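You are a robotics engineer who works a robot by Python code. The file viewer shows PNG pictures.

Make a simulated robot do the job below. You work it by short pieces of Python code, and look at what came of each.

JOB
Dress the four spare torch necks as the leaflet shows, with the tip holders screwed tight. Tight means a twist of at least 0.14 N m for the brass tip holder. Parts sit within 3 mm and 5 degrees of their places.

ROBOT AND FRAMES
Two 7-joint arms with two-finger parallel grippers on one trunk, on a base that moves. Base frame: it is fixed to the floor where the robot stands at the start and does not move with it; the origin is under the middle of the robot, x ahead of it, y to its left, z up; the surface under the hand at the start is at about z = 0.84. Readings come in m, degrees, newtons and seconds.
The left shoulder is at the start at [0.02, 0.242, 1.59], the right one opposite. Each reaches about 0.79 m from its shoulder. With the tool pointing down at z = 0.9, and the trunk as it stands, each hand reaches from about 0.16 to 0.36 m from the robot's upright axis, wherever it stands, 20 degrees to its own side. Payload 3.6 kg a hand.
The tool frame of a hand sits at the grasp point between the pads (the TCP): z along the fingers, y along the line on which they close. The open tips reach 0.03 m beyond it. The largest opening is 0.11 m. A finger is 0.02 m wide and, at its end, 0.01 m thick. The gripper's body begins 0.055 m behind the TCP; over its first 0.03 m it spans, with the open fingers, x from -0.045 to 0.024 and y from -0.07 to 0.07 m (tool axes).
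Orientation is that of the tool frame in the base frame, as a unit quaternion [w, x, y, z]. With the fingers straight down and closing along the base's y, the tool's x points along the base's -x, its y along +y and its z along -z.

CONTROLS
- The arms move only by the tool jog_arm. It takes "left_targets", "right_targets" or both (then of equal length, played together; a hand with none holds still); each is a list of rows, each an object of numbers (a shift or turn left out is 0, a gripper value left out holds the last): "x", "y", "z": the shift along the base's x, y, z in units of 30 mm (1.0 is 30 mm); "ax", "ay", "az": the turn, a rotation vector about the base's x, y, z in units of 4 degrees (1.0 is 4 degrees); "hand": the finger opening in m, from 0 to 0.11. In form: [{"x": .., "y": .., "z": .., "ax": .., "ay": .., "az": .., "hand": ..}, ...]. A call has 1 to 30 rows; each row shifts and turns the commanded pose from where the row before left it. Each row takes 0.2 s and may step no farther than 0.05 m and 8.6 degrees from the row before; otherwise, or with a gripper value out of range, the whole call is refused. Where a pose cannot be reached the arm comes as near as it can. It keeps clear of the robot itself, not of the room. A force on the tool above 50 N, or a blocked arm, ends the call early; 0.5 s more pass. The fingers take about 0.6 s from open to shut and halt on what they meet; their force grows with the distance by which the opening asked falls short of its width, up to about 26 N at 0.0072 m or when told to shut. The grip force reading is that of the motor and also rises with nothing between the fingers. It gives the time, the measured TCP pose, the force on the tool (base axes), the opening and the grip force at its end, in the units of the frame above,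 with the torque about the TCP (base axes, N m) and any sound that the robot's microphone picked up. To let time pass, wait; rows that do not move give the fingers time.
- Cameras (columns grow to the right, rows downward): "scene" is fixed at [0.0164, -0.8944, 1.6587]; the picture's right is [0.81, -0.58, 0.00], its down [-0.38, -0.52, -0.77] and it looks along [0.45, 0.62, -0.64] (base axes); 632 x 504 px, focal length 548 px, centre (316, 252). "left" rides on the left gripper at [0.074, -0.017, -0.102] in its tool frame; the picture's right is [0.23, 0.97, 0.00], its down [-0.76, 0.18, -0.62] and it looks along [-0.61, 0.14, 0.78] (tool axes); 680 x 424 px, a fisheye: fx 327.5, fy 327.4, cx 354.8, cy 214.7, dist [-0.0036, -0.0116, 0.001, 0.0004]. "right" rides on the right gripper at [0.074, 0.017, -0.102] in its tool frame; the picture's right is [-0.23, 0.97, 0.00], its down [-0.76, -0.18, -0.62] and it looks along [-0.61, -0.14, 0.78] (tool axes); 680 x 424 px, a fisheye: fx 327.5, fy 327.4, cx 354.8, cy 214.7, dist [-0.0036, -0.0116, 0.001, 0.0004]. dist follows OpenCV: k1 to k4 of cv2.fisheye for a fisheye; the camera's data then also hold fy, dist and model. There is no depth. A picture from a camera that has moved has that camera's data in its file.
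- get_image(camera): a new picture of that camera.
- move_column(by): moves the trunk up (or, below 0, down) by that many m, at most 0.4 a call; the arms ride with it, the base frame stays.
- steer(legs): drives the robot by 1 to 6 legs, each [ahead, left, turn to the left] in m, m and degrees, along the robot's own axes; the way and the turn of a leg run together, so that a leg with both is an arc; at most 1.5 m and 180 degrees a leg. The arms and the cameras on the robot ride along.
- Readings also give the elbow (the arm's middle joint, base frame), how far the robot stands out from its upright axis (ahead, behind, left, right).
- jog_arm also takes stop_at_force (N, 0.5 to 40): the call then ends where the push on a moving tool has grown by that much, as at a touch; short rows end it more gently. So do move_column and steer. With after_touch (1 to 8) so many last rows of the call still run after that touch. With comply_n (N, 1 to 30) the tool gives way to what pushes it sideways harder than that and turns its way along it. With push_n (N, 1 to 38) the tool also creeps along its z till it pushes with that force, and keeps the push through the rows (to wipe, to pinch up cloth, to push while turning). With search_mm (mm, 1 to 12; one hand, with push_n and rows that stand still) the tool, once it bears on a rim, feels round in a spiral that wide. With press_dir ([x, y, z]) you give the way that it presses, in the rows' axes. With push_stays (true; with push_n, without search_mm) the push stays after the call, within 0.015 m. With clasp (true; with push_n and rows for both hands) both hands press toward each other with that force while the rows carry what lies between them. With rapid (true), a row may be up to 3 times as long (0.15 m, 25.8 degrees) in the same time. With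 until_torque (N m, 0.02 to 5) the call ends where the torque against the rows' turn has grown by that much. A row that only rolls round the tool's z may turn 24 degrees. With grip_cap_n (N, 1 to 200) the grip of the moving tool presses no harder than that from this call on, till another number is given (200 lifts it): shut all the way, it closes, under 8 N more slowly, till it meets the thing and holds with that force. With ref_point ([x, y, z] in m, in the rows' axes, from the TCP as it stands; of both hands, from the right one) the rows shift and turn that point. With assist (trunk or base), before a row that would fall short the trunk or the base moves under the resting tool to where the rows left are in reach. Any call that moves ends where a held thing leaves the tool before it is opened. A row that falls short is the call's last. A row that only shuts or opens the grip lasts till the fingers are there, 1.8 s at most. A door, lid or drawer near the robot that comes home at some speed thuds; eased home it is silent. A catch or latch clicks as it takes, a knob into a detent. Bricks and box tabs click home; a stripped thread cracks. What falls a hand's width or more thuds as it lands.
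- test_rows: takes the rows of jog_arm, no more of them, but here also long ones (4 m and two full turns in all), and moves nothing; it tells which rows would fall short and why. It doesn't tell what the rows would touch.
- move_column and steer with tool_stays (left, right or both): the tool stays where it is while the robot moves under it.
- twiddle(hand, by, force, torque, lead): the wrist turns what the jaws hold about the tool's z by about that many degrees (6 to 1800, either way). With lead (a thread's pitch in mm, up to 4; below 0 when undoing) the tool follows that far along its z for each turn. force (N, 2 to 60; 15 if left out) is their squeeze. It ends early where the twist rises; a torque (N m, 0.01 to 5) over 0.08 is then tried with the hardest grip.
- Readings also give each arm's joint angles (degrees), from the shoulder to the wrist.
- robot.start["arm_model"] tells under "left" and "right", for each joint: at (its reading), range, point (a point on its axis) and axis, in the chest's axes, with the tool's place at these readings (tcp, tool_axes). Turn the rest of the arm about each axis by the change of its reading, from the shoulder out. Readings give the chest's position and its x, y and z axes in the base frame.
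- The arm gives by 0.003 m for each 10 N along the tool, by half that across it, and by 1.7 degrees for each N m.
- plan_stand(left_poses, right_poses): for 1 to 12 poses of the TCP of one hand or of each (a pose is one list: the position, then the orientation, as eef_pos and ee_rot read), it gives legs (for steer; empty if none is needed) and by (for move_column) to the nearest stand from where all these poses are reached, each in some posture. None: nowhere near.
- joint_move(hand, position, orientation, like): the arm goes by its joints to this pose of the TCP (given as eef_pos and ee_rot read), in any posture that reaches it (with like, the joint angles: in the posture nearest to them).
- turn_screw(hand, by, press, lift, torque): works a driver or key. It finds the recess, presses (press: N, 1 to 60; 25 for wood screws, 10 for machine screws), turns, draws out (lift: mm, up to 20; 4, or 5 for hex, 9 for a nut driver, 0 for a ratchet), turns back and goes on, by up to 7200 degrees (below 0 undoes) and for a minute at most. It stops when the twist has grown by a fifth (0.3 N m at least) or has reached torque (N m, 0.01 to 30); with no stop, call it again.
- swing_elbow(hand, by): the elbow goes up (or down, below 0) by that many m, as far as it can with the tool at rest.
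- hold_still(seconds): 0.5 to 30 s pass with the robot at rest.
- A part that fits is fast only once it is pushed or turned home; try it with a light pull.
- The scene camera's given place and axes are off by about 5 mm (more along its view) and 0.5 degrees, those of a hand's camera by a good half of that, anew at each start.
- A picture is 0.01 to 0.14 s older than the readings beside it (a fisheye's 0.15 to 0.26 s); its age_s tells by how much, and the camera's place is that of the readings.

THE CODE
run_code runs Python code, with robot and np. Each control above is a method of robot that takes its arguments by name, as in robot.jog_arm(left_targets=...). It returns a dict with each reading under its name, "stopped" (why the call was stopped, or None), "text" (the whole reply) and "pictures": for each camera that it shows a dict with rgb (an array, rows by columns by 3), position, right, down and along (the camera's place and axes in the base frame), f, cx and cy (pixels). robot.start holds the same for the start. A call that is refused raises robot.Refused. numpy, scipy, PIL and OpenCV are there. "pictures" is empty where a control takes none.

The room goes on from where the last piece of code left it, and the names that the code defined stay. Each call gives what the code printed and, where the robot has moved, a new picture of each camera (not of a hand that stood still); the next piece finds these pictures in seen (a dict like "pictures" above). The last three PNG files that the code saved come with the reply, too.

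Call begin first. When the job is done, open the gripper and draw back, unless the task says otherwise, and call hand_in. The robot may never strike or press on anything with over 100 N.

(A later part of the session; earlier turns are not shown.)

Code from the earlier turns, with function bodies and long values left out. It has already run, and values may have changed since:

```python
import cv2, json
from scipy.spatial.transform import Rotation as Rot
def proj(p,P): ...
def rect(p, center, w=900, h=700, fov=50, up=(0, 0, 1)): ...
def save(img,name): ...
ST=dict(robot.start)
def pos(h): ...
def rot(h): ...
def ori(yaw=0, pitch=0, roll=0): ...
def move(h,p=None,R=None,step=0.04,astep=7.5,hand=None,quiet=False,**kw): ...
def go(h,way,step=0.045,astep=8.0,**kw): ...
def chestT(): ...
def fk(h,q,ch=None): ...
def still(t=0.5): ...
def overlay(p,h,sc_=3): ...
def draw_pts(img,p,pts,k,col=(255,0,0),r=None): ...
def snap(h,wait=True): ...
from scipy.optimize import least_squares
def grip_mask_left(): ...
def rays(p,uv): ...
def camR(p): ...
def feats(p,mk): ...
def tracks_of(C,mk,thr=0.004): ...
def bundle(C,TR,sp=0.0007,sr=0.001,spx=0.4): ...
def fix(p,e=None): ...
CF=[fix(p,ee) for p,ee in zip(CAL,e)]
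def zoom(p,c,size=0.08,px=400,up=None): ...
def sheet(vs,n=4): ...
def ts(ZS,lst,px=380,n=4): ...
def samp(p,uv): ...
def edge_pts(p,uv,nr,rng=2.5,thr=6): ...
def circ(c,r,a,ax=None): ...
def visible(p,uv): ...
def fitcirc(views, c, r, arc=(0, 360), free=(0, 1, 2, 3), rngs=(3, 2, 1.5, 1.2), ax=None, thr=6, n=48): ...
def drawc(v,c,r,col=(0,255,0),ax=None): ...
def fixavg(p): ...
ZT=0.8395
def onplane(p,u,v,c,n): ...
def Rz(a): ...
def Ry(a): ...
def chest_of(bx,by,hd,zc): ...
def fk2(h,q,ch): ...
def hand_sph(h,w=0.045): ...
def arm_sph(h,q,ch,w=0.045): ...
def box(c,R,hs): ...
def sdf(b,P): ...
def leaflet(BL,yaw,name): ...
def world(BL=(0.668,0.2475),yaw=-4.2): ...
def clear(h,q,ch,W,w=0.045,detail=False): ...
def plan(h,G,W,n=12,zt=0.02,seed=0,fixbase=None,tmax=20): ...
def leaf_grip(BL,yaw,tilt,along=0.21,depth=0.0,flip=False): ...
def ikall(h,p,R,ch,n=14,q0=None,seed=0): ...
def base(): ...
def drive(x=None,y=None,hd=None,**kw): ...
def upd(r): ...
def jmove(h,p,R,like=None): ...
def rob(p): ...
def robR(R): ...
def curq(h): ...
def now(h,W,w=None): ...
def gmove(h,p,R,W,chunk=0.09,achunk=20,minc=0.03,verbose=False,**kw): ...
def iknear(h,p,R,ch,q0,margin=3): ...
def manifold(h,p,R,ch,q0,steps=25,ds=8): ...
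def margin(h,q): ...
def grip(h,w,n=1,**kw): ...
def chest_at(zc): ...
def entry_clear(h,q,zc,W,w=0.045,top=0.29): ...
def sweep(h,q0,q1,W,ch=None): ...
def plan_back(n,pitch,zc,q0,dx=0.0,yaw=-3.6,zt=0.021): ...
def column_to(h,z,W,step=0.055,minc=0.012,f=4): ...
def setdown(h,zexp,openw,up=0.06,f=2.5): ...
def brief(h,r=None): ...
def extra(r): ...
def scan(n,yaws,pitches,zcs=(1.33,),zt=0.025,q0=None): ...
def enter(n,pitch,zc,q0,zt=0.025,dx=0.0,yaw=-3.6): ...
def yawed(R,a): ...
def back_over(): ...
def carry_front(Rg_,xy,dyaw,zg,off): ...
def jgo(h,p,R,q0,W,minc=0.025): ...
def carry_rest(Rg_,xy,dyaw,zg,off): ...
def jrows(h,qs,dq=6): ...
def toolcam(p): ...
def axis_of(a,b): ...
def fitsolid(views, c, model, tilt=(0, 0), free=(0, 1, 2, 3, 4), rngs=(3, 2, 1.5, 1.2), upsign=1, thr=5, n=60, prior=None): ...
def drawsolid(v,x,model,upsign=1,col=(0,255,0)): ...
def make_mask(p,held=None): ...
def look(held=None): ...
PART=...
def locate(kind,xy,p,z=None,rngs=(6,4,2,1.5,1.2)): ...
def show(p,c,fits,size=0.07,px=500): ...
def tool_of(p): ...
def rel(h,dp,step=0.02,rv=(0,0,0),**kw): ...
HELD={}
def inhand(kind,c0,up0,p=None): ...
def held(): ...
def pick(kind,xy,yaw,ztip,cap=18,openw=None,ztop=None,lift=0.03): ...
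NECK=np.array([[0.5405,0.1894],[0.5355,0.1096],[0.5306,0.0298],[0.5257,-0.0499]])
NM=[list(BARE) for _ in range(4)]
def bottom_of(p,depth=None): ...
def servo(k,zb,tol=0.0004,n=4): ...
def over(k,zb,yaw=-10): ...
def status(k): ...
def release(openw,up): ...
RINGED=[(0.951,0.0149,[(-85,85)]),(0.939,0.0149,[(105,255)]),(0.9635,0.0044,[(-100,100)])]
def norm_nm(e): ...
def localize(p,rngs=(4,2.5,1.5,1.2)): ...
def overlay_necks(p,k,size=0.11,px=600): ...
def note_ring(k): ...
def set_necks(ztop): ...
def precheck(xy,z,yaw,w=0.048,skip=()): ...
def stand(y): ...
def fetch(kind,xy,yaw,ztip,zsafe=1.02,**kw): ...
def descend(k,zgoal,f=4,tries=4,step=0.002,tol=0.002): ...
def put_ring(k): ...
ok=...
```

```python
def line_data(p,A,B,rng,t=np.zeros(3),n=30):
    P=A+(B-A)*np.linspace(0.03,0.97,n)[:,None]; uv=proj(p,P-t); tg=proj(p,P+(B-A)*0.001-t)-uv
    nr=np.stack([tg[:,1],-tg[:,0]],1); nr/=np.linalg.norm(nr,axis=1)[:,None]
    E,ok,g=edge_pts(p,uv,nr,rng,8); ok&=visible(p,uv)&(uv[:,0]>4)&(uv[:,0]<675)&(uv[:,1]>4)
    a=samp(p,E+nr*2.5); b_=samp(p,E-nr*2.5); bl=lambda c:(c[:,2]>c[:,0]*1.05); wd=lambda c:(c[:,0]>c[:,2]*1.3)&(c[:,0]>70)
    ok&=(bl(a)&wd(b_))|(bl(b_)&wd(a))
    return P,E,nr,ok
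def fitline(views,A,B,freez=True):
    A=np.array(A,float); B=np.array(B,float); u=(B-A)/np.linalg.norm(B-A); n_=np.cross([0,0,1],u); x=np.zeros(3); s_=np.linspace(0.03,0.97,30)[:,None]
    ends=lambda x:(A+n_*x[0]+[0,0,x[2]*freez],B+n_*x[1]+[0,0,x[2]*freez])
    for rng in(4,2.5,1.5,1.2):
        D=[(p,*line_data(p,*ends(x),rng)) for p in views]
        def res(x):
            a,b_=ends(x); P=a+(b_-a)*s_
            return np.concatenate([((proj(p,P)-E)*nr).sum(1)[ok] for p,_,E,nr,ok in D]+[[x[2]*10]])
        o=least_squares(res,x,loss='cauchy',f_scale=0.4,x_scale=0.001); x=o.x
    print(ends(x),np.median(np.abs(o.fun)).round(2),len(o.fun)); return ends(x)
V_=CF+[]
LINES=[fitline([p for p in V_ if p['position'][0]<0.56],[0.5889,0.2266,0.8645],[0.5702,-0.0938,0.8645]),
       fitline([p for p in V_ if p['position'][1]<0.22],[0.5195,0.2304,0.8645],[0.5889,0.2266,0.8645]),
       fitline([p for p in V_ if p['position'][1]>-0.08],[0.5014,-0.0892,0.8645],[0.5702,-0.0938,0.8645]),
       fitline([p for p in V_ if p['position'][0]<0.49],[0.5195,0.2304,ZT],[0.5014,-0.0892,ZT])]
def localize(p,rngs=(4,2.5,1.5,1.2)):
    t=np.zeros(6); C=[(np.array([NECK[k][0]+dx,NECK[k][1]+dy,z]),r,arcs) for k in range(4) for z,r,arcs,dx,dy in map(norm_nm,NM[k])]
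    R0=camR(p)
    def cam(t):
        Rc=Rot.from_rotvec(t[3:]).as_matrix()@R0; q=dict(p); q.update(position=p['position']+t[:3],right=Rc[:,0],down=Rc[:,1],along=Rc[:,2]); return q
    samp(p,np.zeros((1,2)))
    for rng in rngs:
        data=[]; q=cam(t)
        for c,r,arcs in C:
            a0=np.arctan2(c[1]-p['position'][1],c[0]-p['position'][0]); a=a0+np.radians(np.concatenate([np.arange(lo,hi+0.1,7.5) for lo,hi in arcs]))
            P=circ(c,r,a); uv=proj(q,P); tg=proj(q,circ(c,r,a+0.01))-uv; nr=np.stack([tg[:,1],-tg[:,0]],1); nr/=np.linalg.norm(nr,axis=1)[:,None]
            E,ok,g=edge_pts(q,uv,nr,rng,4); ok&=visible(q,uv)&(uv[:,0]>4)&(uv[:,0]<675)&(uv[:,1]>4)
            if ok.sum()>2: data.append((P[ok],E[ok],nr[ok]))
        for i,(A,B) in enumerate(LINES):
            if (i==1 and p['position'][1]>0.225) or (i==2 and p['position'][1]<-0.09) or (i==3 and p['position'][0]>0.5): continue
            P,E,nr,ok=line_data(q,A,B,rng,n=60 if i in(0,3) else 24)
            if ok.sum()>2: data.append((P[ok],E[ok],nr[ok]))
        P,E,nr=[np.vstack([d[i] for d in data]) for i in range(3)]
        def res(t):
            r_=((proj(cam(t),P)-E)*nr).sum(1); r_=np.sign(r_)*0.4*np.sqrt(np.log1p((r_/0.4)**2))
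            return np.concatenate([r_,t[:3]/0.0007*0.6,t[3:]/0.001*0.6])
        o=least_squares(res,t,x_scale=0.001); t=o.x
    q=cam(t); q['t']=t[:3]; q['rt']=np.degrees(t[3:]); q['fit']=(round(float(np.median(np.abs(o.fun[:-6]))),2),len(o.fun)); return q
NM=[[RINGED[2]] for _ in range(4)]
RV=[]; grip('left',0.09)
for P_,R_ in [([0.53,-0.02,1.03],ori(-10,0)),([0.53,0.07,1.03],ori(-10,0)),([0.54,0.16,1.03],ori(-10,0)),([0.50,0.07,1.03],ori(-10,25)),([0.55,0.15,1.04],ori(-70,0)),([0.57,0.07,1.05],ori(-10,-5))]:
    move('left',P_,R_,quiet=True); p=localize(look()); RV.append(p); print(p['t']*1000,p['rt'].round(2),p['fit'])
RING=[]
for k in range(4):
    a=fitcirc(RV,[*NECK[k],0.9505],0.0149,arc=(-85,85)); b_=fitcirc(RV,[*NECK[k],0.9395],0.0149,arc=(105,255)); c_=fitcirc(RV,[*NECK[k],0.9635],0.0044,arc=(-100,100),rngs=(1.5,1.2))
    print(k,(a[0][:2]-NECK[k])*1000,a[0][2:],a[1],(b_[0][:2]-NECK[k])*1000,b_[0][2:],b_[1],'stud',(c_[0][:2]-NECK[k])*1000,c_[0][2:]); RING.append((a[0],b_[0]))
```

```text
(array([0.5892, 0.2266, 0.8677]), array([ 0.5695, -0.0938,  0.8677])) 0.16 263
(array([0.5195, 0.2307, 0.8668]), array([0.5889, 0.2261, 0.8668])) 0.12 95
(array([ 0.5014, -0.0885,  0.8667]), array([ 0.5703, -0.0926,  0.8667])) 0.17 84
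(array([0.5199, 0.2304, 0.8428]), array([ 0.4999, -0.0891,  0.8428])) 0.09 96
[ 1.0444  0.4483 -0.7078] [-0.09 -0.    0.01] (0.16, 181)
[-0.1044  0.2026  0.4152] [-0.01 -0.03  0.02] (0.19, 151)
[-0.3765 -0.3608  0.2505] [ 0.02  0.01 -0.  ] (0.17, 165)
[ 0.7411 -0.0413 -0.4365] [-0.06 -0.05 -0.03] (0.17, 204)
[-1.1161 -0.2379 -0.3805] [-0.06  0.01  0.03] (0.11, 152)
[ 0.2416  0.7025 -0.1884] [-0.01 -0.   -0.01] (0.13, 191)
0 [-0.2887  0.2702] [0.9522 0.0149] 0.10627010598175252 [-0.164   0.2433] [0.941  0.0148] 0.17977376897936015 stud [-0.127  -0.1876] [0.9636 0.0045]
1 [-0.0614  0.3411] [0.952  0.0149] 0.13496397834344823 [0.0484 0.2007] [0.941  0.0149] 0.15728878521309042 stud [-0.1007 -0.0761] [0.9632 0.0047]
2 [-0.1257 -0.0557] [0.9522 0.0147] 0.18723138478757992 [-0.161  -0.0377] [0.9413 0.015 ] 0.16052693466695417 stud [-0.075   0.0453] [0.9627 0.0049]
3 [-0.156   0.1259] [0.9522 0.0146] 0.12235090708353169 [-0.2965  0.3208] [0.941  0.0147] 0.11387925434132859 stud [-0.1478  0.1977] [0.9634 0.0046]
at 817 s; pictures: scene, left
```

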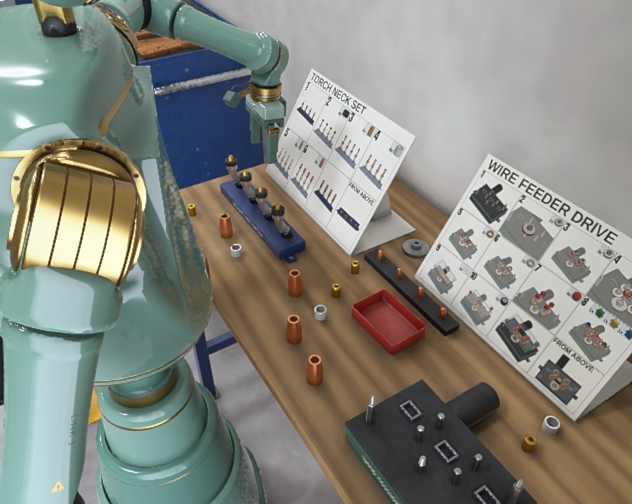

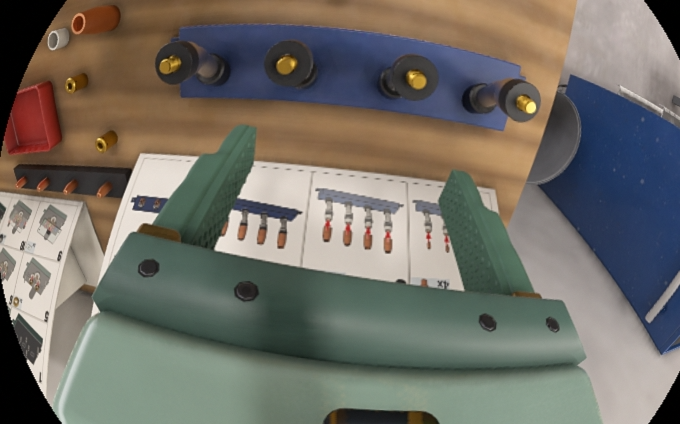

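```python
NECK=NECK+[-0.0001,0.0]
ZR=0.9525
def ringlm(k):
    a,b_=RING[k]; d=(a[:2]+b_[:2])/2-NECK[k]
    return [(0.9521,0.01485,[(-85,85)],*d),(0.941,0.01485,[(105,255)],*d)]
STUD=(0.9634,0.0045,[(-90,90)])
NM=[ringlm(k)+[STUD] for k in range(4)]
def inhand(kind,c0,up0,p=None,sz=0.0005):
    p=snap('left') if p is None else p; T=toolcam(p); T['mask']=make_mask(p); K=PART[kind]
    t0=(np.arctan(up0[0]/up0[2]),np.arctan(up0[1]/up0[2]))
    f=fitsolid([T],c0,K['model'],t0,upsign=-1,rngs=(2.5,1.5,1.2),thr=3,prior=lambda z:np.r_[np.full(16,(z[2]-c0[2])/sz*0.15),np.full(4,(z[3]-t0[0])/0.02*0.3),np.full(4,(z[4]-t0[1])/0.006*0.3)])
    v=rect(T,f[0][:3]+[0,0,K['h']/2],500,500,2*np.degrees(np.arctan(max(0.025,K['h']*0.7)/0.14)),up=(0,0,-1)); drawsolid(v,f[0],K['model'],-1)
    HELD.update(kind=kind,c=f[0][:3].copy(),up=-axis_of(*f[0][3:]),fit=f); print('in hand',(f[0][:3]*1000).round(2),'z prior %.1f'%(c0[2]*1000),'tilt',np.degrees(f[0][3:]).round(1),f[1:]); return v
grip('left',0.036)
ok=fetch('brass',(0.4171,0.1841),-20,ZT+0.008,cap=26); print(ok)
if ok:
    ok=over(0,0.9645+0.008); p,e=servo(0,0.9645+0.003,tol=0.0004); save(overlay_necks(p,0,0.16,700),'b.png')
```

```text
precheck -20 [ 27.  91. -95. 115.  51. -36.  62.] err 0.0 (np.float64(0.0496), 'neck0', 38)
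left pos [0.4178 0.1827 1.0203] z [-0.002  0.002 -1.   ] yaw -20.0 F [-0.9, -0.7, -0.5] T [0.01, -0.02, 0.01] w 0.0371 g 0.0 t 821.2
  q [ 48.4 116.  -95.9 135.8  80.1 -53.   43. ] elbow [0.2716, 0.3131, 1.422] chest z 1.3477 clear (np.float64(0.107), 'neck0', 7)
found [0.4169 0.1839] (0.22, 109) off [0.7235 1.0815]
at grasp off [0.5599 0.6283] (0.3, 103) tcp z 0.8776
left pos [0.4176 0.1846 0.8789] z [ 0.002 -0.    -1.   ] yaw -19.7 F [-1.0, 0.1, 0.7] T [-0.03, 0.04, 0.0] w 0.0185 g 25.9 t 830.2
in hand [ 0.38  0.19 11.45] z prior 11.6 tilt [0.4 0.1] (0.11, 91)
left pos [0.4174 0.1843 0.9079] z [ 0.002 -0.    -1.   ] yaw -19.7 F [0.2, 0.3, -1.2] T [0.0, 0.02, -0.03] w 0.0185 g 25.7 t 831.9
True
left pos [0.5399 0.1902 1.0376] z [-0.002 -0.004 -1.   ] yaw -10.0 F [0.1, 0.3, -1.2] T [-0.03, 0.01, 0.01] w 0.0185 g 26.5 t 834.6
  q [ 50.2 103.3 -79.1 116.4 103.5 -68.9  44.8] elbow [0.3267, 0.3098, 1.3818] chest z 1.348 clear (np.float64(0.0566), 'neck0', 8)
 err mm [ 0.65 -0.56 -5.18] tilt [-0.34 -0.27] t [-0.3 -0.7 -0.5] (0.15, 254)
 err mm [ 0.36 -0.58 -0.38] tilt [-0.35 -0.31] t [-0.9  0.1  1.1] (0.16, 245)
 err mm [-0.55 -0.1   0.09] tilt [-0.33 -0.21] t [-0.7 -0.4 -0.1] (0.14, 246)
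 err mm [-0.57 -0.1   0.09] tilt [-0.33 -0.2 ] t [-0.5  0.   0.4] (0.14, 246)
at 840 s; pictures: scene, left, a.png, b.png
```

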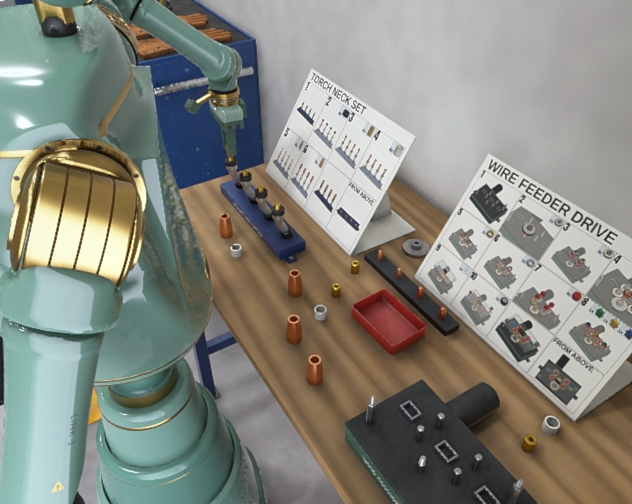

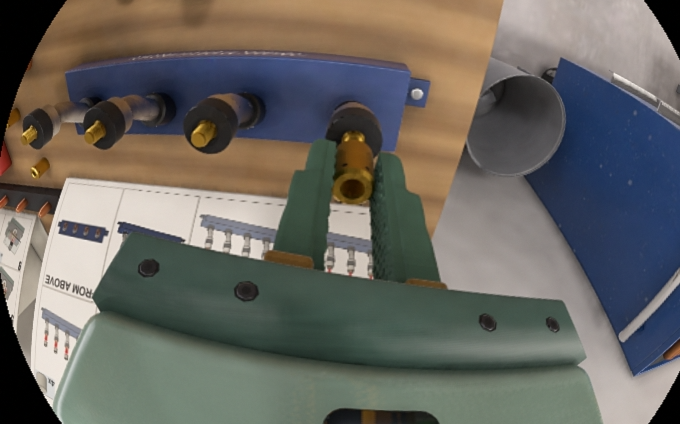

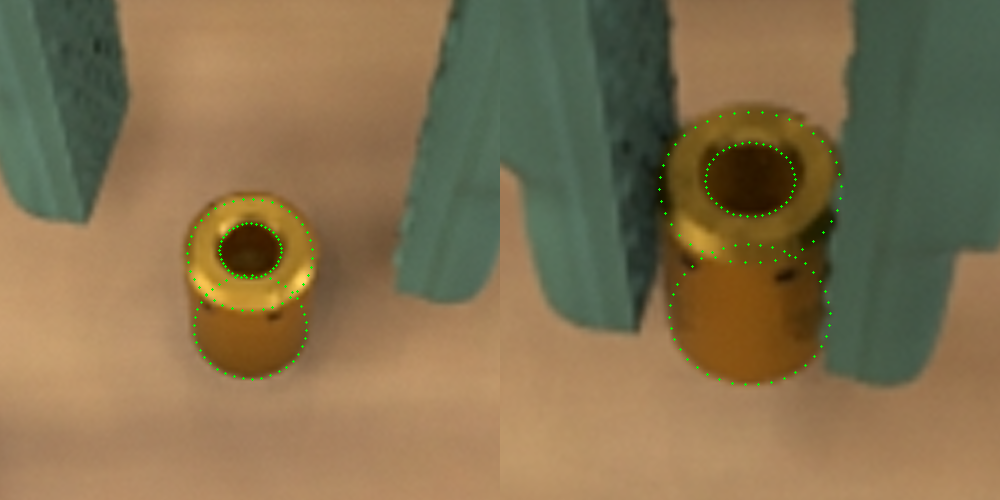

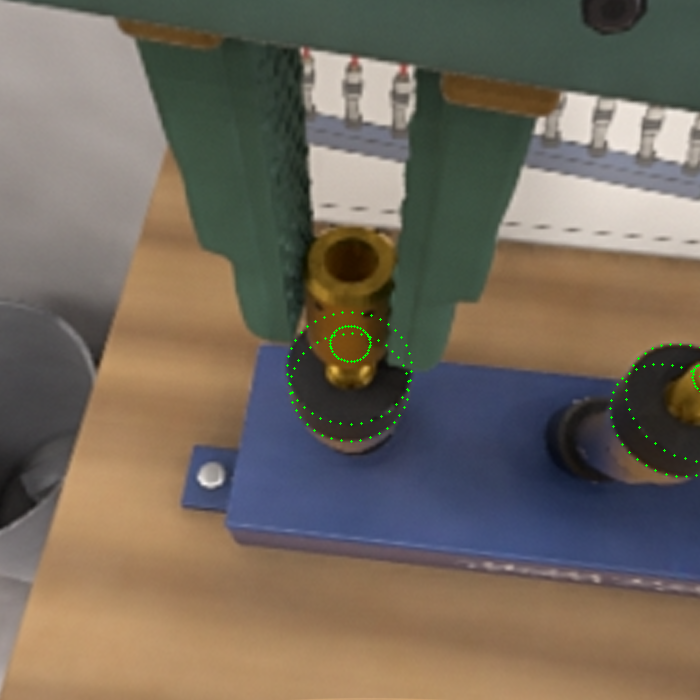

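```python
rel('left',[-0.0003,0,0]); 
r=rel('left',[0,0,-0.014],step=0.001,stop_at_force=3); p,b_=status(0); brief('left'); print(r['text'].split('\n')[-4:])
save(overlay_necks(p,0,0.07,600),'a.png')
```

```text
>> stopped in row 11 (left hand): touch
 bottom z 0.9579 off [-0.5  -0.34] F [0.8, 3.1, 0.5] T [0.08, -0.03, -0.01] w 0.0185 (0.16, 233)
left pos [0.5407 0.1891 0.995 ] z [ 0.003  0.006 -1.   ] yaw -9.9 F [0.8, 3.1, 0.5] T [0.08, -0.03, -0.01] w 0.0185 g 26.1 t 843.1
['stands out: [0.308, 0.301, 0.612, 0.441]', 'chest position: [0.1414, -0.21, 1.348]', 'chest axes: [[0.9367, -0.3475, -0.0421], [0.3478, 0.9376, -0.0002], [0.0396, -0.0144, 0.9991]]', "stopped in row 11 (left hand): the force on the tool changed by as much as was asked; the commanded pose now lies on the row's line, as far along as the tool got"]
at 843 s; pictures: scene, left, a.png
```

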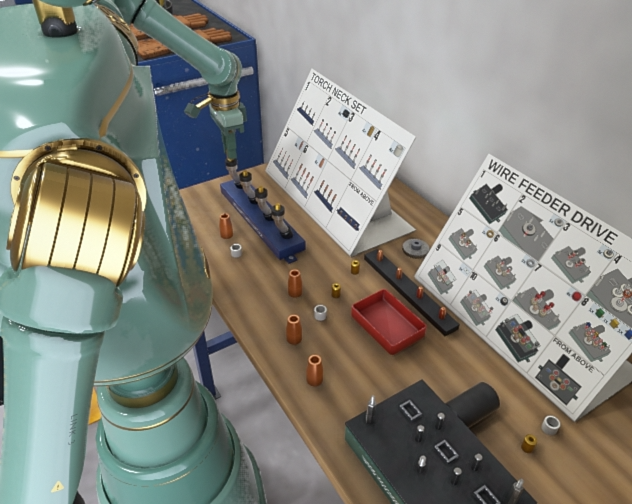

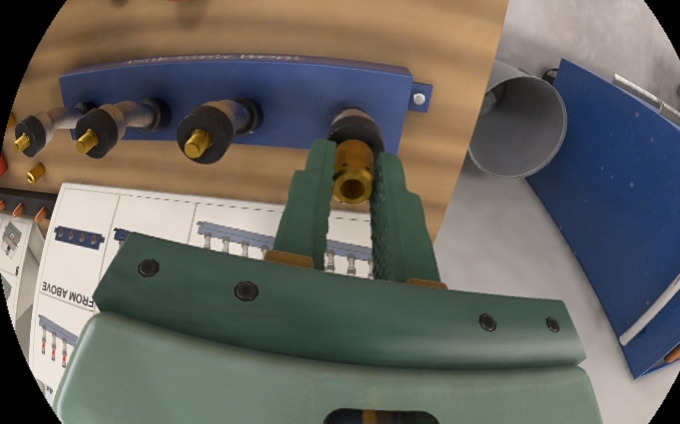

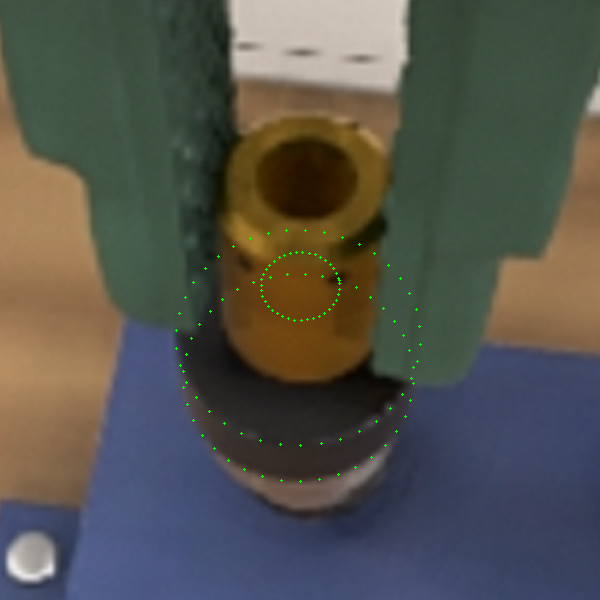

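```python
def ease(n=3,thr=1.5):
    for i in range(n):
        still(0.6); F=np.array(ST['left_contact_force'][:2])
        if np.linalg.norm(F)<thr: break
        rel('left',[*(F*0.00015),0])
    return F
ease()
upd(robot.jog_arm(left_targets=[{}]*6,push_n=4)); p,b_=status(0)
def turn(deg,push=4,per=8):
    n=int(np.ceil(abs(deg)/per)); kw=dict(push_n=push) if push else {}
    return upd(robot.jog_arm(left_targets=[{'az':float(-deg/n/4)}]*n,until_torque=0.1,**kw))
for i in range(3):
    r=turn(60); p,b_=status(0); print(ST['left_joint angles'],pos('left'))
    if r['stopped']: break
```

```text
bottom z 0.9570 off [-0.29  0.11] F [-0.6, 0.9, 4.1] T [0.01, 0.05, 0.02] w 0.0184 (0.19, 231)
 bottom z 0.9568 off [-0.15  0.36] F [0.4, 2.5, 4.0] T [-0.01, 0.04, 0.02] w 0.0184 (0.11, 42)
[45.2, 98.5, -81.1, 112.4, 96.7, -61.5, -15.1] [0.5409 0.1898 0.9937]
 bottom z 0.9555 off [0.19 0.01] F [-0.2, 2.1, 3.8] T [0.08, -0.06, 0.02] w 0.0184 (0.17, 79)
[43.6, 98.4, -79.7, 112.3, 96.8, -61.1, -75.6] [0.5422 0.1895 0.9939]
 bottom z 0.9556 off [ 0.35 -0.3 ] F [2.4, 0.5, 2.6] T [0.0, -0.02, 0.04] w 0.0184 (0.2, 260)
[42.1, 98.6, -78.5, 112.5, 96.4, -60.5, -135.3] [0.5423 0.1891 0.9936]
at 854 s; pictures: scene, left
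```

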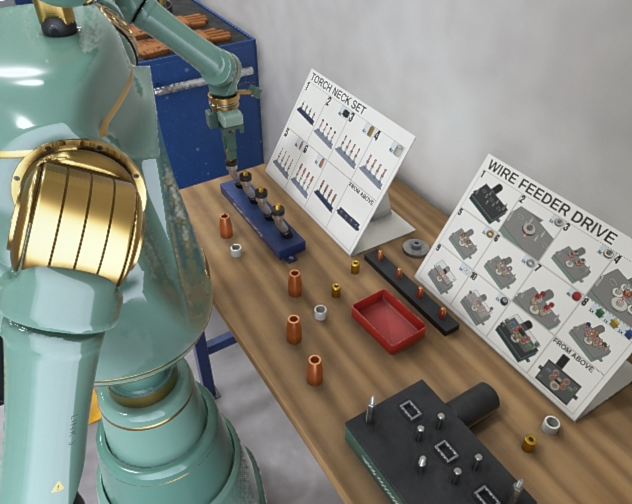

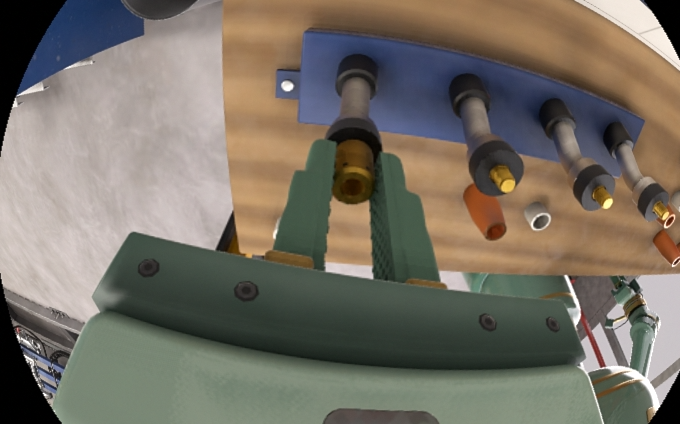

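```python
def rewind(j7goal=110):
    grip('left',0.027); d=j7goal-ST['left_joint angles'][6]; n=int(np.ceil(abs(d)/20))
    r=upd(robot.jog_arm(left_targets=[{'az':float(d/n/4)}]*n+[{}],stop_at_force=5)); return r
def top_brass(k,z0,p=None):
    p=localize(look()) if p is None else p
    return p
r=rewind(100); brief('left'); print(ST['left_joint angles'])
p=localize(look()); t,Rt=tool_of(p); print('tool axis off',((t+Rt@[0,0,0.02])[:2]-NECK[0])*1000,t[2],p['fit'])
f=fitsolid([p],[*NECK[0],0.9556+0.0265],PART['brass']['model'][1:],free=(2,)); print(f)
v=zoom(p,[*NECK[0],0.965],0.06,600); save(drawsolid(v,f[0],PART['brass']['model']),'a.png')
```

```text
left pos [0.5407 0.1882 0.9914] z [-0.004  0.005 -1.   ] yaw 45.5 F [-0.8, -0.3, -0.5] T [-0.01, -0.01, 0.02] w 0.0272 g 0.0 t 858.0
[37.3, 98.0, -74.4, 112.1, 96.3, -60.3, 100.7]
tool axis off [-0.0427 -0.3043] 0.99275235726377 (0.26, 127)
(array([0.5404, 0.1894, 0.9817, 0.    , 0.    ]), 0.35, 70)
at 858 s; pictures: scene, left, a.png
```

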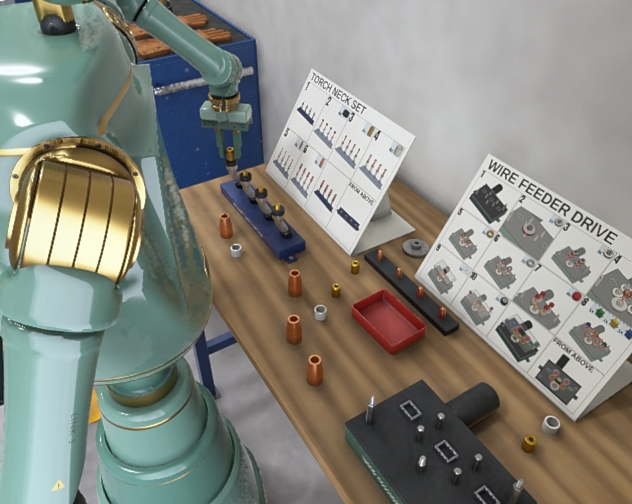

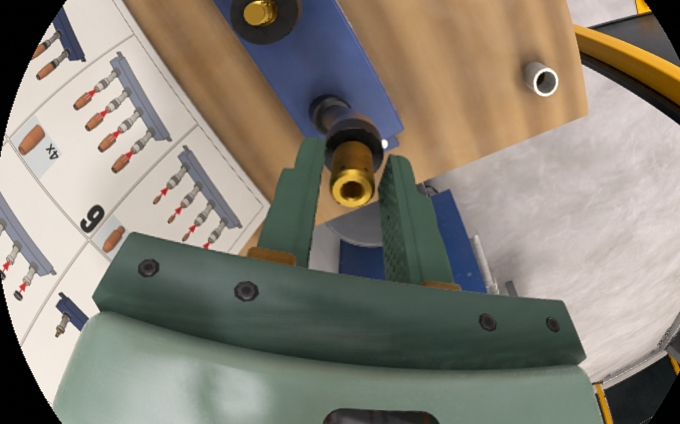

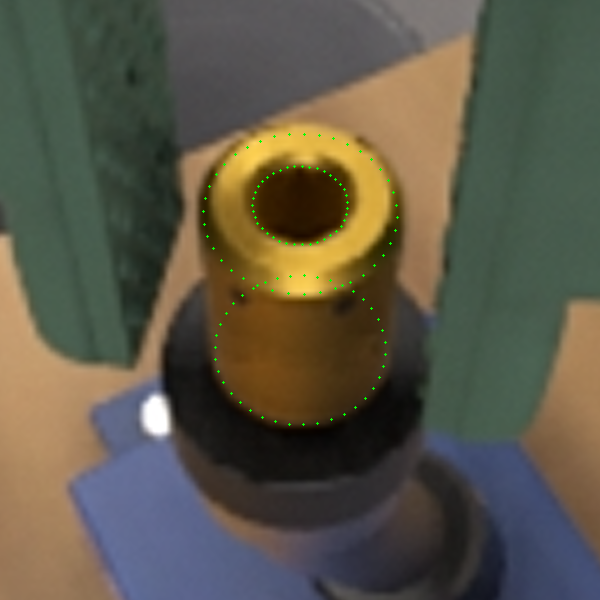

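```python
def turn(deg,push=3,per=8,ut=0.08):
    n=int(np.ceil(abs(deg)/per)); kw=dict(push_n=push) if push else {}
    return upd(robot.jog_arm(left_targets=[{'az':float(-deg/n/4)}]*n,until_torque=ut,**kw))
def twist(t=1.0):
    # mean of several torque readings about z
    T=[]
    for i in range(int(round(t/0.5))): still(0.5); T.append(ST['left_ft_torque'][2])
    return float(np.mean(T))
grip('left',0.0,grip_cap_n=200); ease(); brief('left')
for i in range(3):
    r=turn(80); print('j7',ST['left_joint angles'][6],pos('left'),ST['left_contact_force'],'twist',twist())
    if r['stopped']: break
```

```text
left pos [0.5409 0.1882 0.9919] z [-0.003  0.003 -1.   ] yaw 45.3 F [0.6, -0.3, 0.1] T [-0.01, 0.01, 0.0] w 0.0181 g 25.6 t 859.6
j7 19.9 [0.5402 0.1892 0.9929] [2.4, 2.2, -0.1] twist -0.005
j7 -60.1 [0.5411 0.19   0.9921] [2.4, 3.6, 2.9] twist 0.009999999999999998
j7 -140.0 [0.5399 0.1905 0.9917] [1.8, 2.3, 0.7] twist -0.01
at 870 s; pictures: scene, left
```

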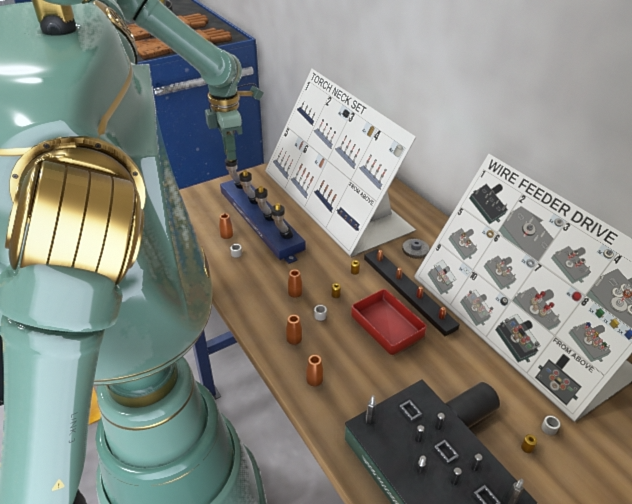

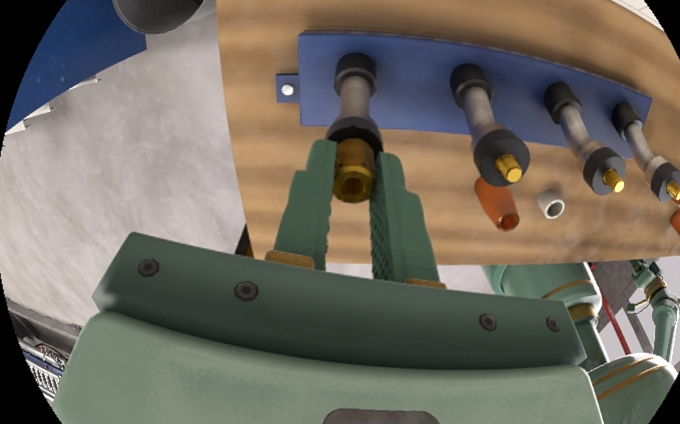

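```python
def brass_z(k,z0):
    p=localize(look()); f=fitsolid([p],[*NECK[k],z0+0.0265],PART['brass']['model'][1:],free=(2,),rngs=(3,2,1.5,1.2)); t,Rt=tool_of(p); off=(t+Rt@[0,0,0.02])[:2]-NECK[k]
    print(' holder bottom z %.4f'%(f[0][2]-0.0265),f[1:],'tool off',(off*1000).round(2),'tcp z %.4f'%t[2]); v=zoom(p,[*NECK[k],0.965],0.06,500); return f[0][2]-0.0265,off,v
rewind(100); zb,off,v=brass_z(0,0.954); save(v,'a.png')
grip('left',0.0,grip_cap_n=200); ease()
for i in range(3):
    r=turn(80,per=6); print('j7',ST['left_joint angles'][6],pos('left'),ST['left_contact_force'],'twist',twist())
    if r['stopped']: break
```

```text
holder bottom z 0.9546 (0.36, 76) tool off [-0.17 -0.22] tcp z 0.9918
j7 20.5 [0.5419 0.1889 0.9903] [1.4, 1.1, 0.9] twist 0.0
j7 -59.1 [0.5402 0.1901 0.9897] [5.2, 2.1, 0.8] twist 0.03
j7 -139.6 [0.5412 0.1888 0.9898] [1.3, 0.5, 2.2] twist 0.01
at 888 s; pictures: scene, a.png
```

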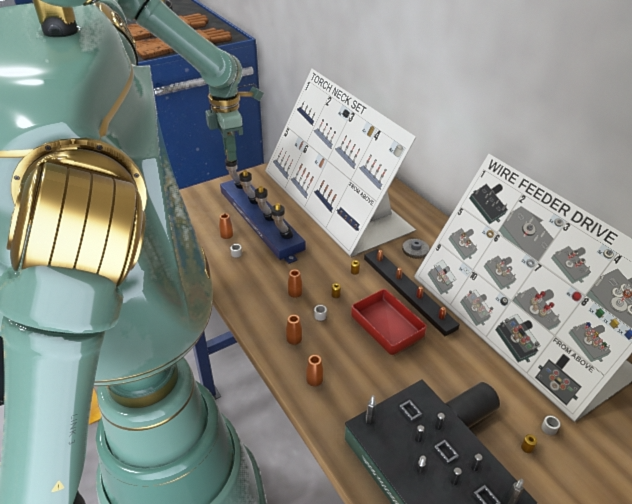

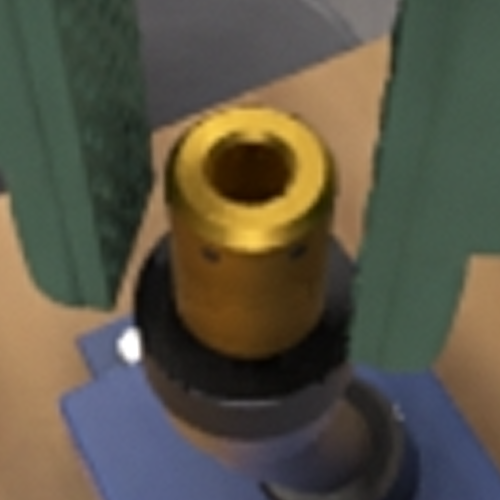

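```python
def strokes(k,n,z0,per=6):
    for s_ in range(n):
        rewind(100); zb,off,v=brass_z(k,z0); z0=zb-0.0008; save(v,'a.png')
        if np.linalg.norm(off)>0.0006: rel('left',[*(-off*0.7),0])
        grip('left',0.0,grip_cap_n=200); ease()
        for i in range(2):
            r=turn(120,per=per); print('j7',ST['left_joint angles'][6],pos('left'),ST['left_contact_force'],'twist',twist())
            if r['stopped']: return True
    return False
print(strokes(0,3,0.9538))
```

```text
holder bottom z 0.9533 (0.35, 65) tool off [-0.51 -0.21] tcp z 0.9898
j7 -19.8 [0.5419 0.1896 0.9891] [3.5, 4.2, 1.0] twist -0.01
j7 -140.1 [0.542  0.1896 0.9877] [3.9, -0.2, 2.9] twist -0.025
 holder bottom z 0.9523 (0.28, 74) tool off [-0.43 -0.56] tcp z 0.9871
j7 -20.2 [0.5407 0.1896 0.9856] [1.2, 2.2, 2.0] twist 0.015000000000000001
  >> stopped in row 8 (left hand): the torque grew by the amount asked; the commanded pose is now the measured one
j7 -60.3 [0.5407 0.1888 0.9866] [0.6, 0.7, 0.7] twist -0.04
True
at 920 s; pictures: scene, left, a.png
```

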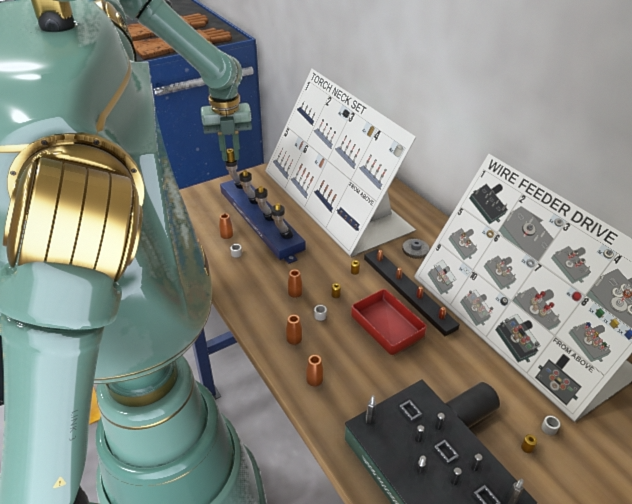

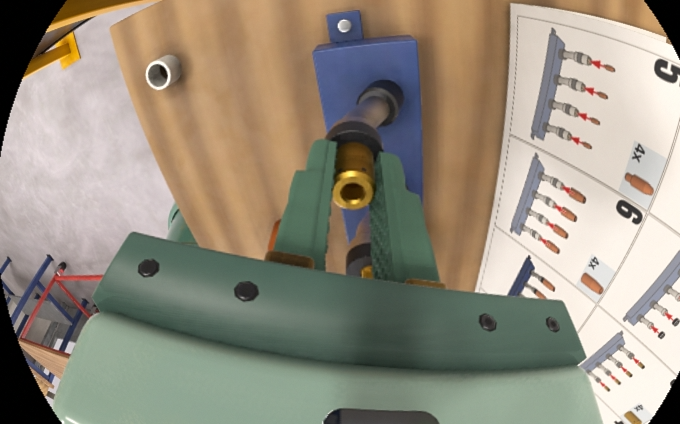

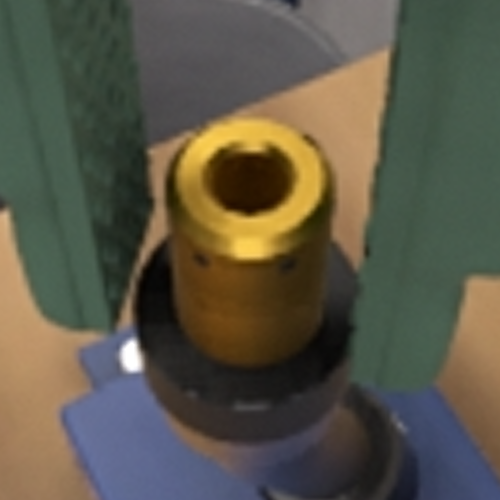

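```python
def tighten(goal=0.19,step=1.0,nmax=30):
    for i in range(nmax):
        r=upd(robot.jog_arm(left_targets=[{'az':-step/4},{},{}])); T=[ST['left_ft_torque'][2]]
        for j in range(2): still(0.5); T.append(ST['left_ft_torque'][2])
        if np.mean(T)>goal-0.05:
            for j in range(3): still(0.5); T.append(ST['left_ft_torque'][2])
        print('j7',ST['left_joint angles'][6],'twist %.3f'%np.mean(T),T,ST['left_contact_force'])
        if np.mean(T)>goal: return True
    return False
tighten(nmax=12)
```

```text
j7 -61.4 twist 0.030 [0.05, 0.02, 0.02] [2.4, -1.4, 1.1]
j7 -62.3 twist 0.013 [0.02, 0.04, -0.02] [-1.4, -0.4, 0.7]
j7 -63.3 twist 0.047 [0.04, 0.04, 0.06] [-1.0, 1.1, 0.9]
j7 -64.3 twist 0.017 [0.04, 0.01, 0.0] [-0.3, 0.0, 1.1]
j7 -65.2 twist 0.010 [0.05, 0.03, -0.05] [0.1, -0.3, -1.1]
j7 -66.3 twist 0.050 [0.06, 0.04, 0.05] [-0.5, 0.8, 2.3]
j7 -67.4 twist 0.017 [0.04, 0.04, -0.03] [-0.6, -0.5, 1.1]
j7 -68.4 twist 0.030 [0.03, 0.07, -0.01] [-0.9, -0.3, 0.4]
j7 -69.6 twist 0.030 [0.07, 0.04, -0.02] [2.4, -2.5, 0.2]
j7 -70.7 twist -0.007 [-0.01, -0.01, 0.0] [-0.2, -0.6, 0.1]
j7 -71.7 twist 0.027 [0.05, 0.02, 0.01] [-1.6, -0.7, 0.5]
j7 -72.4 twist 0.027 [0.05, 0.02, 0.01] [-1.3, 0.0, 0.1]
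at 941 s; pictures: scene, left
```

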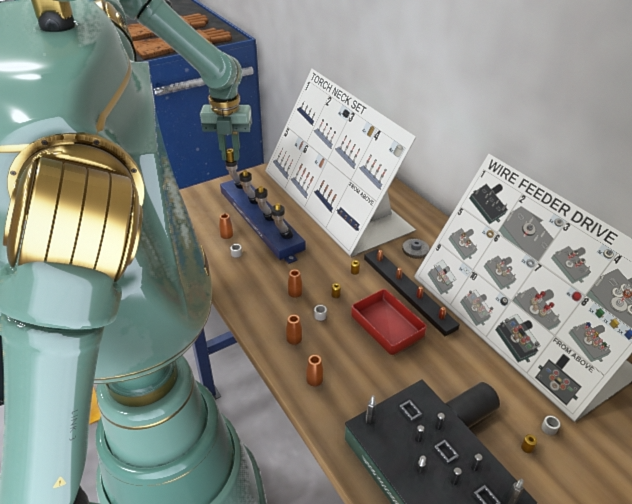

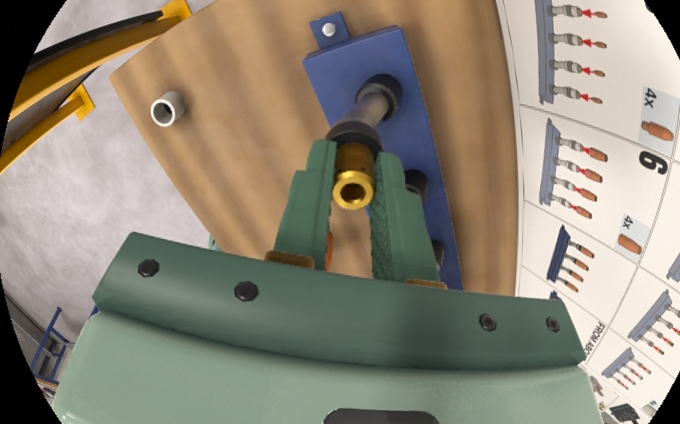

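```python
for i in range(8):
    r=upd(robot.jog_arm(left_targets=[{'az':-2/4}]*5,until_torque=0.15)); T=[ST['left_ft_torque'][2]]
    for j in range(2): still(0.5); T.append(ST['left_ft_torque'][2])
    print('j7',ST['left_joint angles'][6],T,ST['left_contact_force'])
    if r['stopped'] or T[0]>0.15: break
p=snap('left'); save(rect(toolcam(p),[0,0,0.025],500,500,22,up=(0,0,-1)),'a.png')
```

```text
j7 -82.9 [0.13, -0.01, 0.0] [-1.0, -0.9, -0.4]
  >> stopped in row 4 (left hand): the torque grew by the amount asked; the commanded pose is now the measured one
j7 -88.7 [0.05, 0.02, -0.02] [0.0, -0.4, 0.7]
at 947 s; pictures: scene, left, a.png
```

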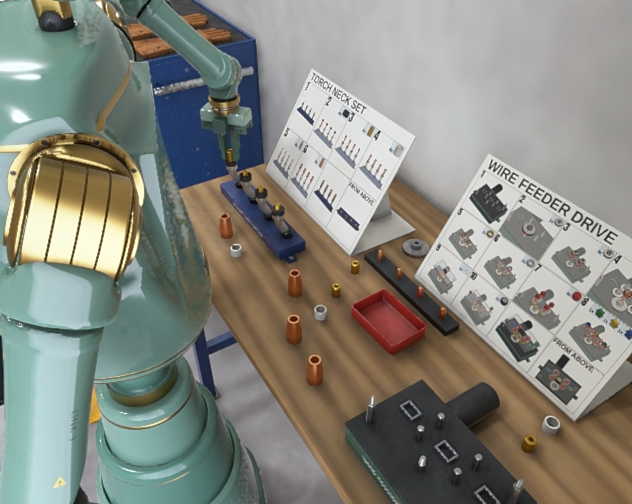

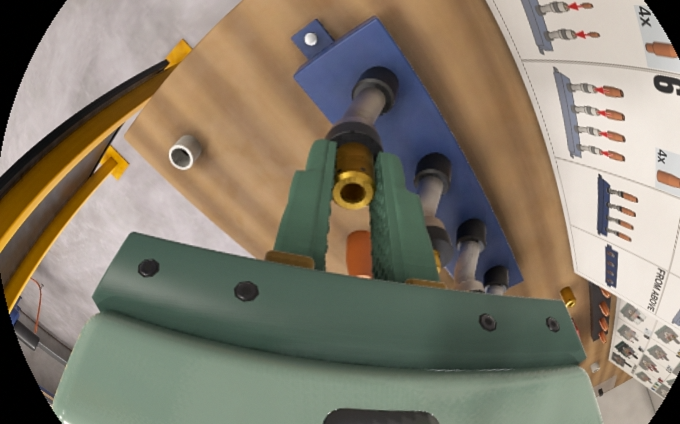

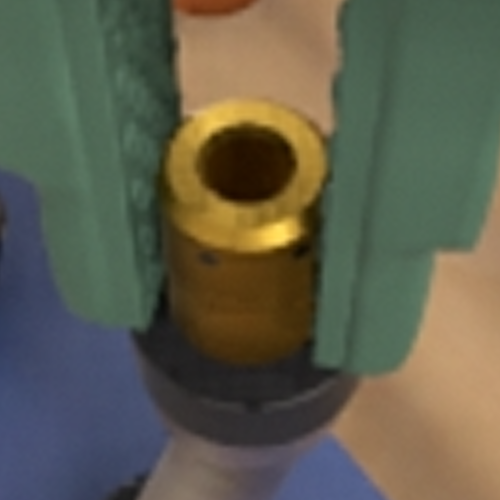

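```python
def unwrap(p,c,r=0.009,zr=(0.0,0.016),ar=(-75,75),world=False):
    T=p if world else toolcam(p); a=np.radians(np.arange(ar[0],ar[1],0.25)); d=np.arange(zr[0],zr[1],0.00008)
    A,D=np.meshgrid(a,d); P=np.stack([c[0]+r*np.cos(A),c[1]+r*np.sin(A),c[2]+D],-1)
    m=proj(T,P).astype(np.float32); return cv2.remap(p['rgb'],m[...,0],m[...,1],cv2.INTER_CUBIC)
def holes(p):
    T=toolcam(p); T['mask']=make_mask(p)
    f=fitsolid([T],[0,0.0002,0.0095],PART['brass']['model'][1:],free=(0,1,2),upsign=-1,prior=lambda z:np.full(4,(z[0])/0.0005*0.2))
    u=unwrap(p,f[0][:3]); return cv2.convertScaleAbs(u,alpha=1.6),f
U=[]; u,f=holes(snap('left')); U.append(u); print(f)
for i in range(3):
    j0=ST['left_joint angles'][6]
    r=upd(robot.jog_arm(left_targets=[{'az':-2/4}]*5,until_torque=0.2)); T=[ST['left_ft_torque'][2]]
    u,f=holes(snap('left')); U.append(u); print('j7',j0,'->',ST['left_joint angles'][6],T,ST['left_ft_torque'][2],f[0][:3])
    if r['stopped']: break
for u in U:
    for a in range(0,600,40): cv2.line(u,(a,0),(a,8),(255,255,255),1)
save(np.vstack(U),'a.png')
```

```text
(array([0.001 , 0.    , 0.0075, 0.    , 0.    ]), 0.21, 52)
  >> stopped in row 5 (left hand): the torque grew by the amount asked; the commanded pose is now the measured one
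j7 -88.7 -> -97.6 [-0.08] -0.02 [0.0007 0.0002 0.0079]
at 951 s; pictures: scene, left, a.png
```

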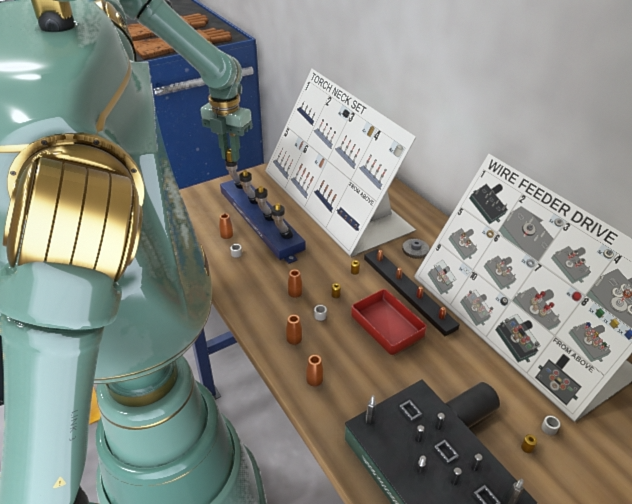

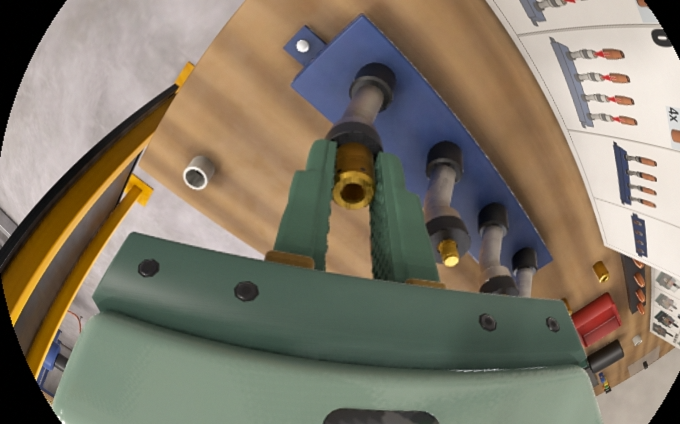

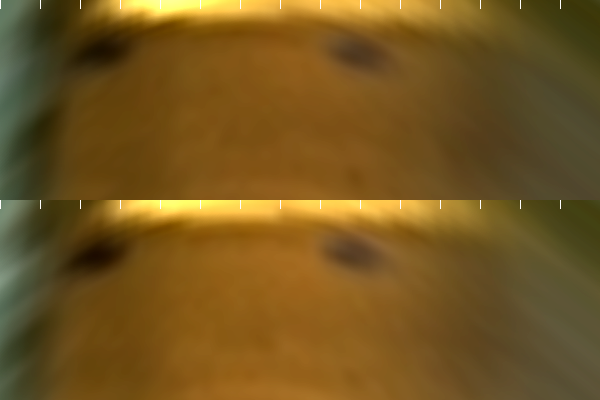

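```python
for i in range(3):
    r=upd(robot.jog_arm(left_targets=[{'az':-1/4}]*2,until_torque=0.3)); print('j7',ST['left_joint angles'][6],ST['left_ft_torque'],ST['left_contact_force'],ST['clock'])
u,f=holes(snap('left')); U.append(u); print(ST['left_ft_torque']); save(np.vstack(U),'a.png')
```

```text
j7 -99.2 [-0.02, 0.02, 0.21] [-0.4, -1.3, 1.4] 951.7
j7 -101.1 [0.0, 0.0, 0.28] [-0.2, -0.4, 1.2] 952.3
j7 -103.2 [0.05, -0.01, 0.22] [-1.4, -0.2, 0.4] 953.0
[-0.04, 0.02, 0.06]
at 953 s; pictures: scene, left, a.png
```

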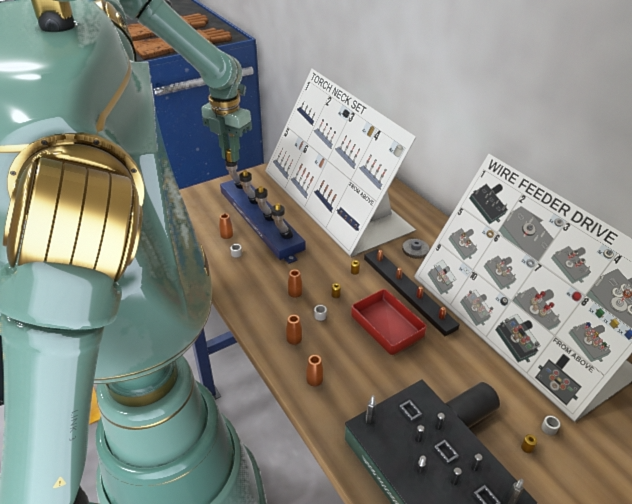

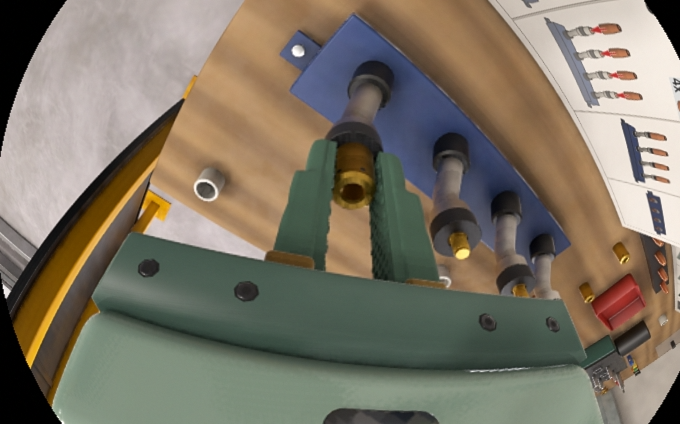

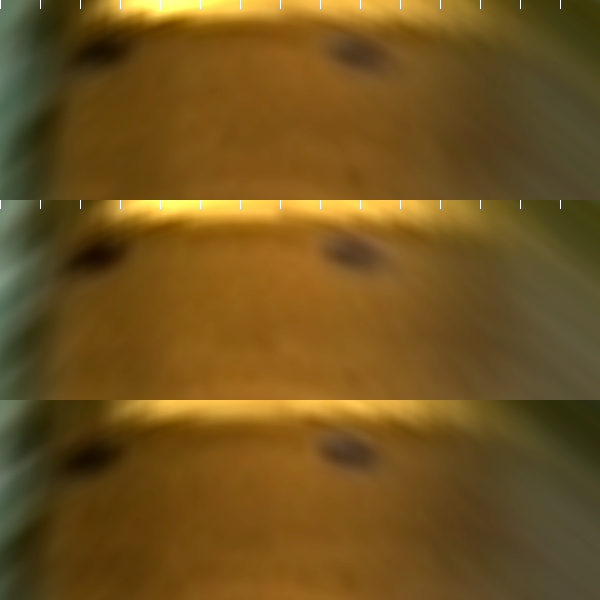

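```python
grip('left',0.027); grip('left',0.036); rel('left',[0,0,0.04],step=0.01,stop_at_force=4)
def unwind(yaw=-10):
    x_=rot('left').apply([-1,0,0]); y0=np.degrees(np.arctan2(x_[1],x_[0])); j7=ST['left_joint angles'][6]
    d=(yaw-y0)%360
    if j7+d>150: d-=360
    n=int(np.ceil(abs(d)/20))
    if n: upd(robot.jog_arm(left_targets=[{'az':float(d/n/4)}]*n))
unwind(); NM[0]=ringlm(0); zb,off,v=brass_z(0,0.952); save(v,'c.png')
ZN=[0.981,0.9645,0.9645,0.9645]; set_necks(ZN)
ok=fetch('brass',(0.540,-0.2505),-20,ZT+0.008,cap=26,zsafe=1.04); print(ok)
```

```text
holder bottom z 0.9518 (0.11, 84) tool off [ 0.62 -0.02] tcp z 1.0264
precheck -20 [ 43.  21. -72.  83.  75. -98.  88.] err 0.0 (np.float64(0.042), 'tray', 4)
left pos [ 0.5406 -0.2509  1.0384] z [-0.003  0.005 -1.   ] yaw -19.8 F [0.2, -0.6, 0.0] T [0.04, -0.01, 0.02] w 0.0356 g 0.0 t 964.5
  q [  50.    24.   -60.2  104.3  104.8 -135.3  115.8] elbow [0.4933, 0.0277, 1.1654] chest z 1.3529 clear (np.float64(0.1409), 'noz2', 8)
found [ 0.5386 -0.2496] (0.27, 110) off [-3.9207 -0.3692]
at grasp off [ 0.2663 -0.6556] (0.25, 110) tcp z 0.8773
left pos [ 0.5378 -0.25    0.8767] z [-0.002  0.    -1.   ] yaw -20.4 F [-0.1, 0.1, -0.4] T [0.01, -0.01, 0.0] w 0.0182 g 25.3 t 973.0
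in hand [-0.79  0.33 11.18] z prior 11.3 tilt [0.1 0. ] (0.12, 99)
left pos [ 0.5372 -0.2504  0.9069] z [-0.002  0.    -1.   ] yaw -20.4 F [-0.1, 0.3, -0.5] T [-0.02, -0.01, 0.01] w 0.0182 g 26.0 t 974.7
True
at 975 s; pictures: scene, left, c.png, a.png
```

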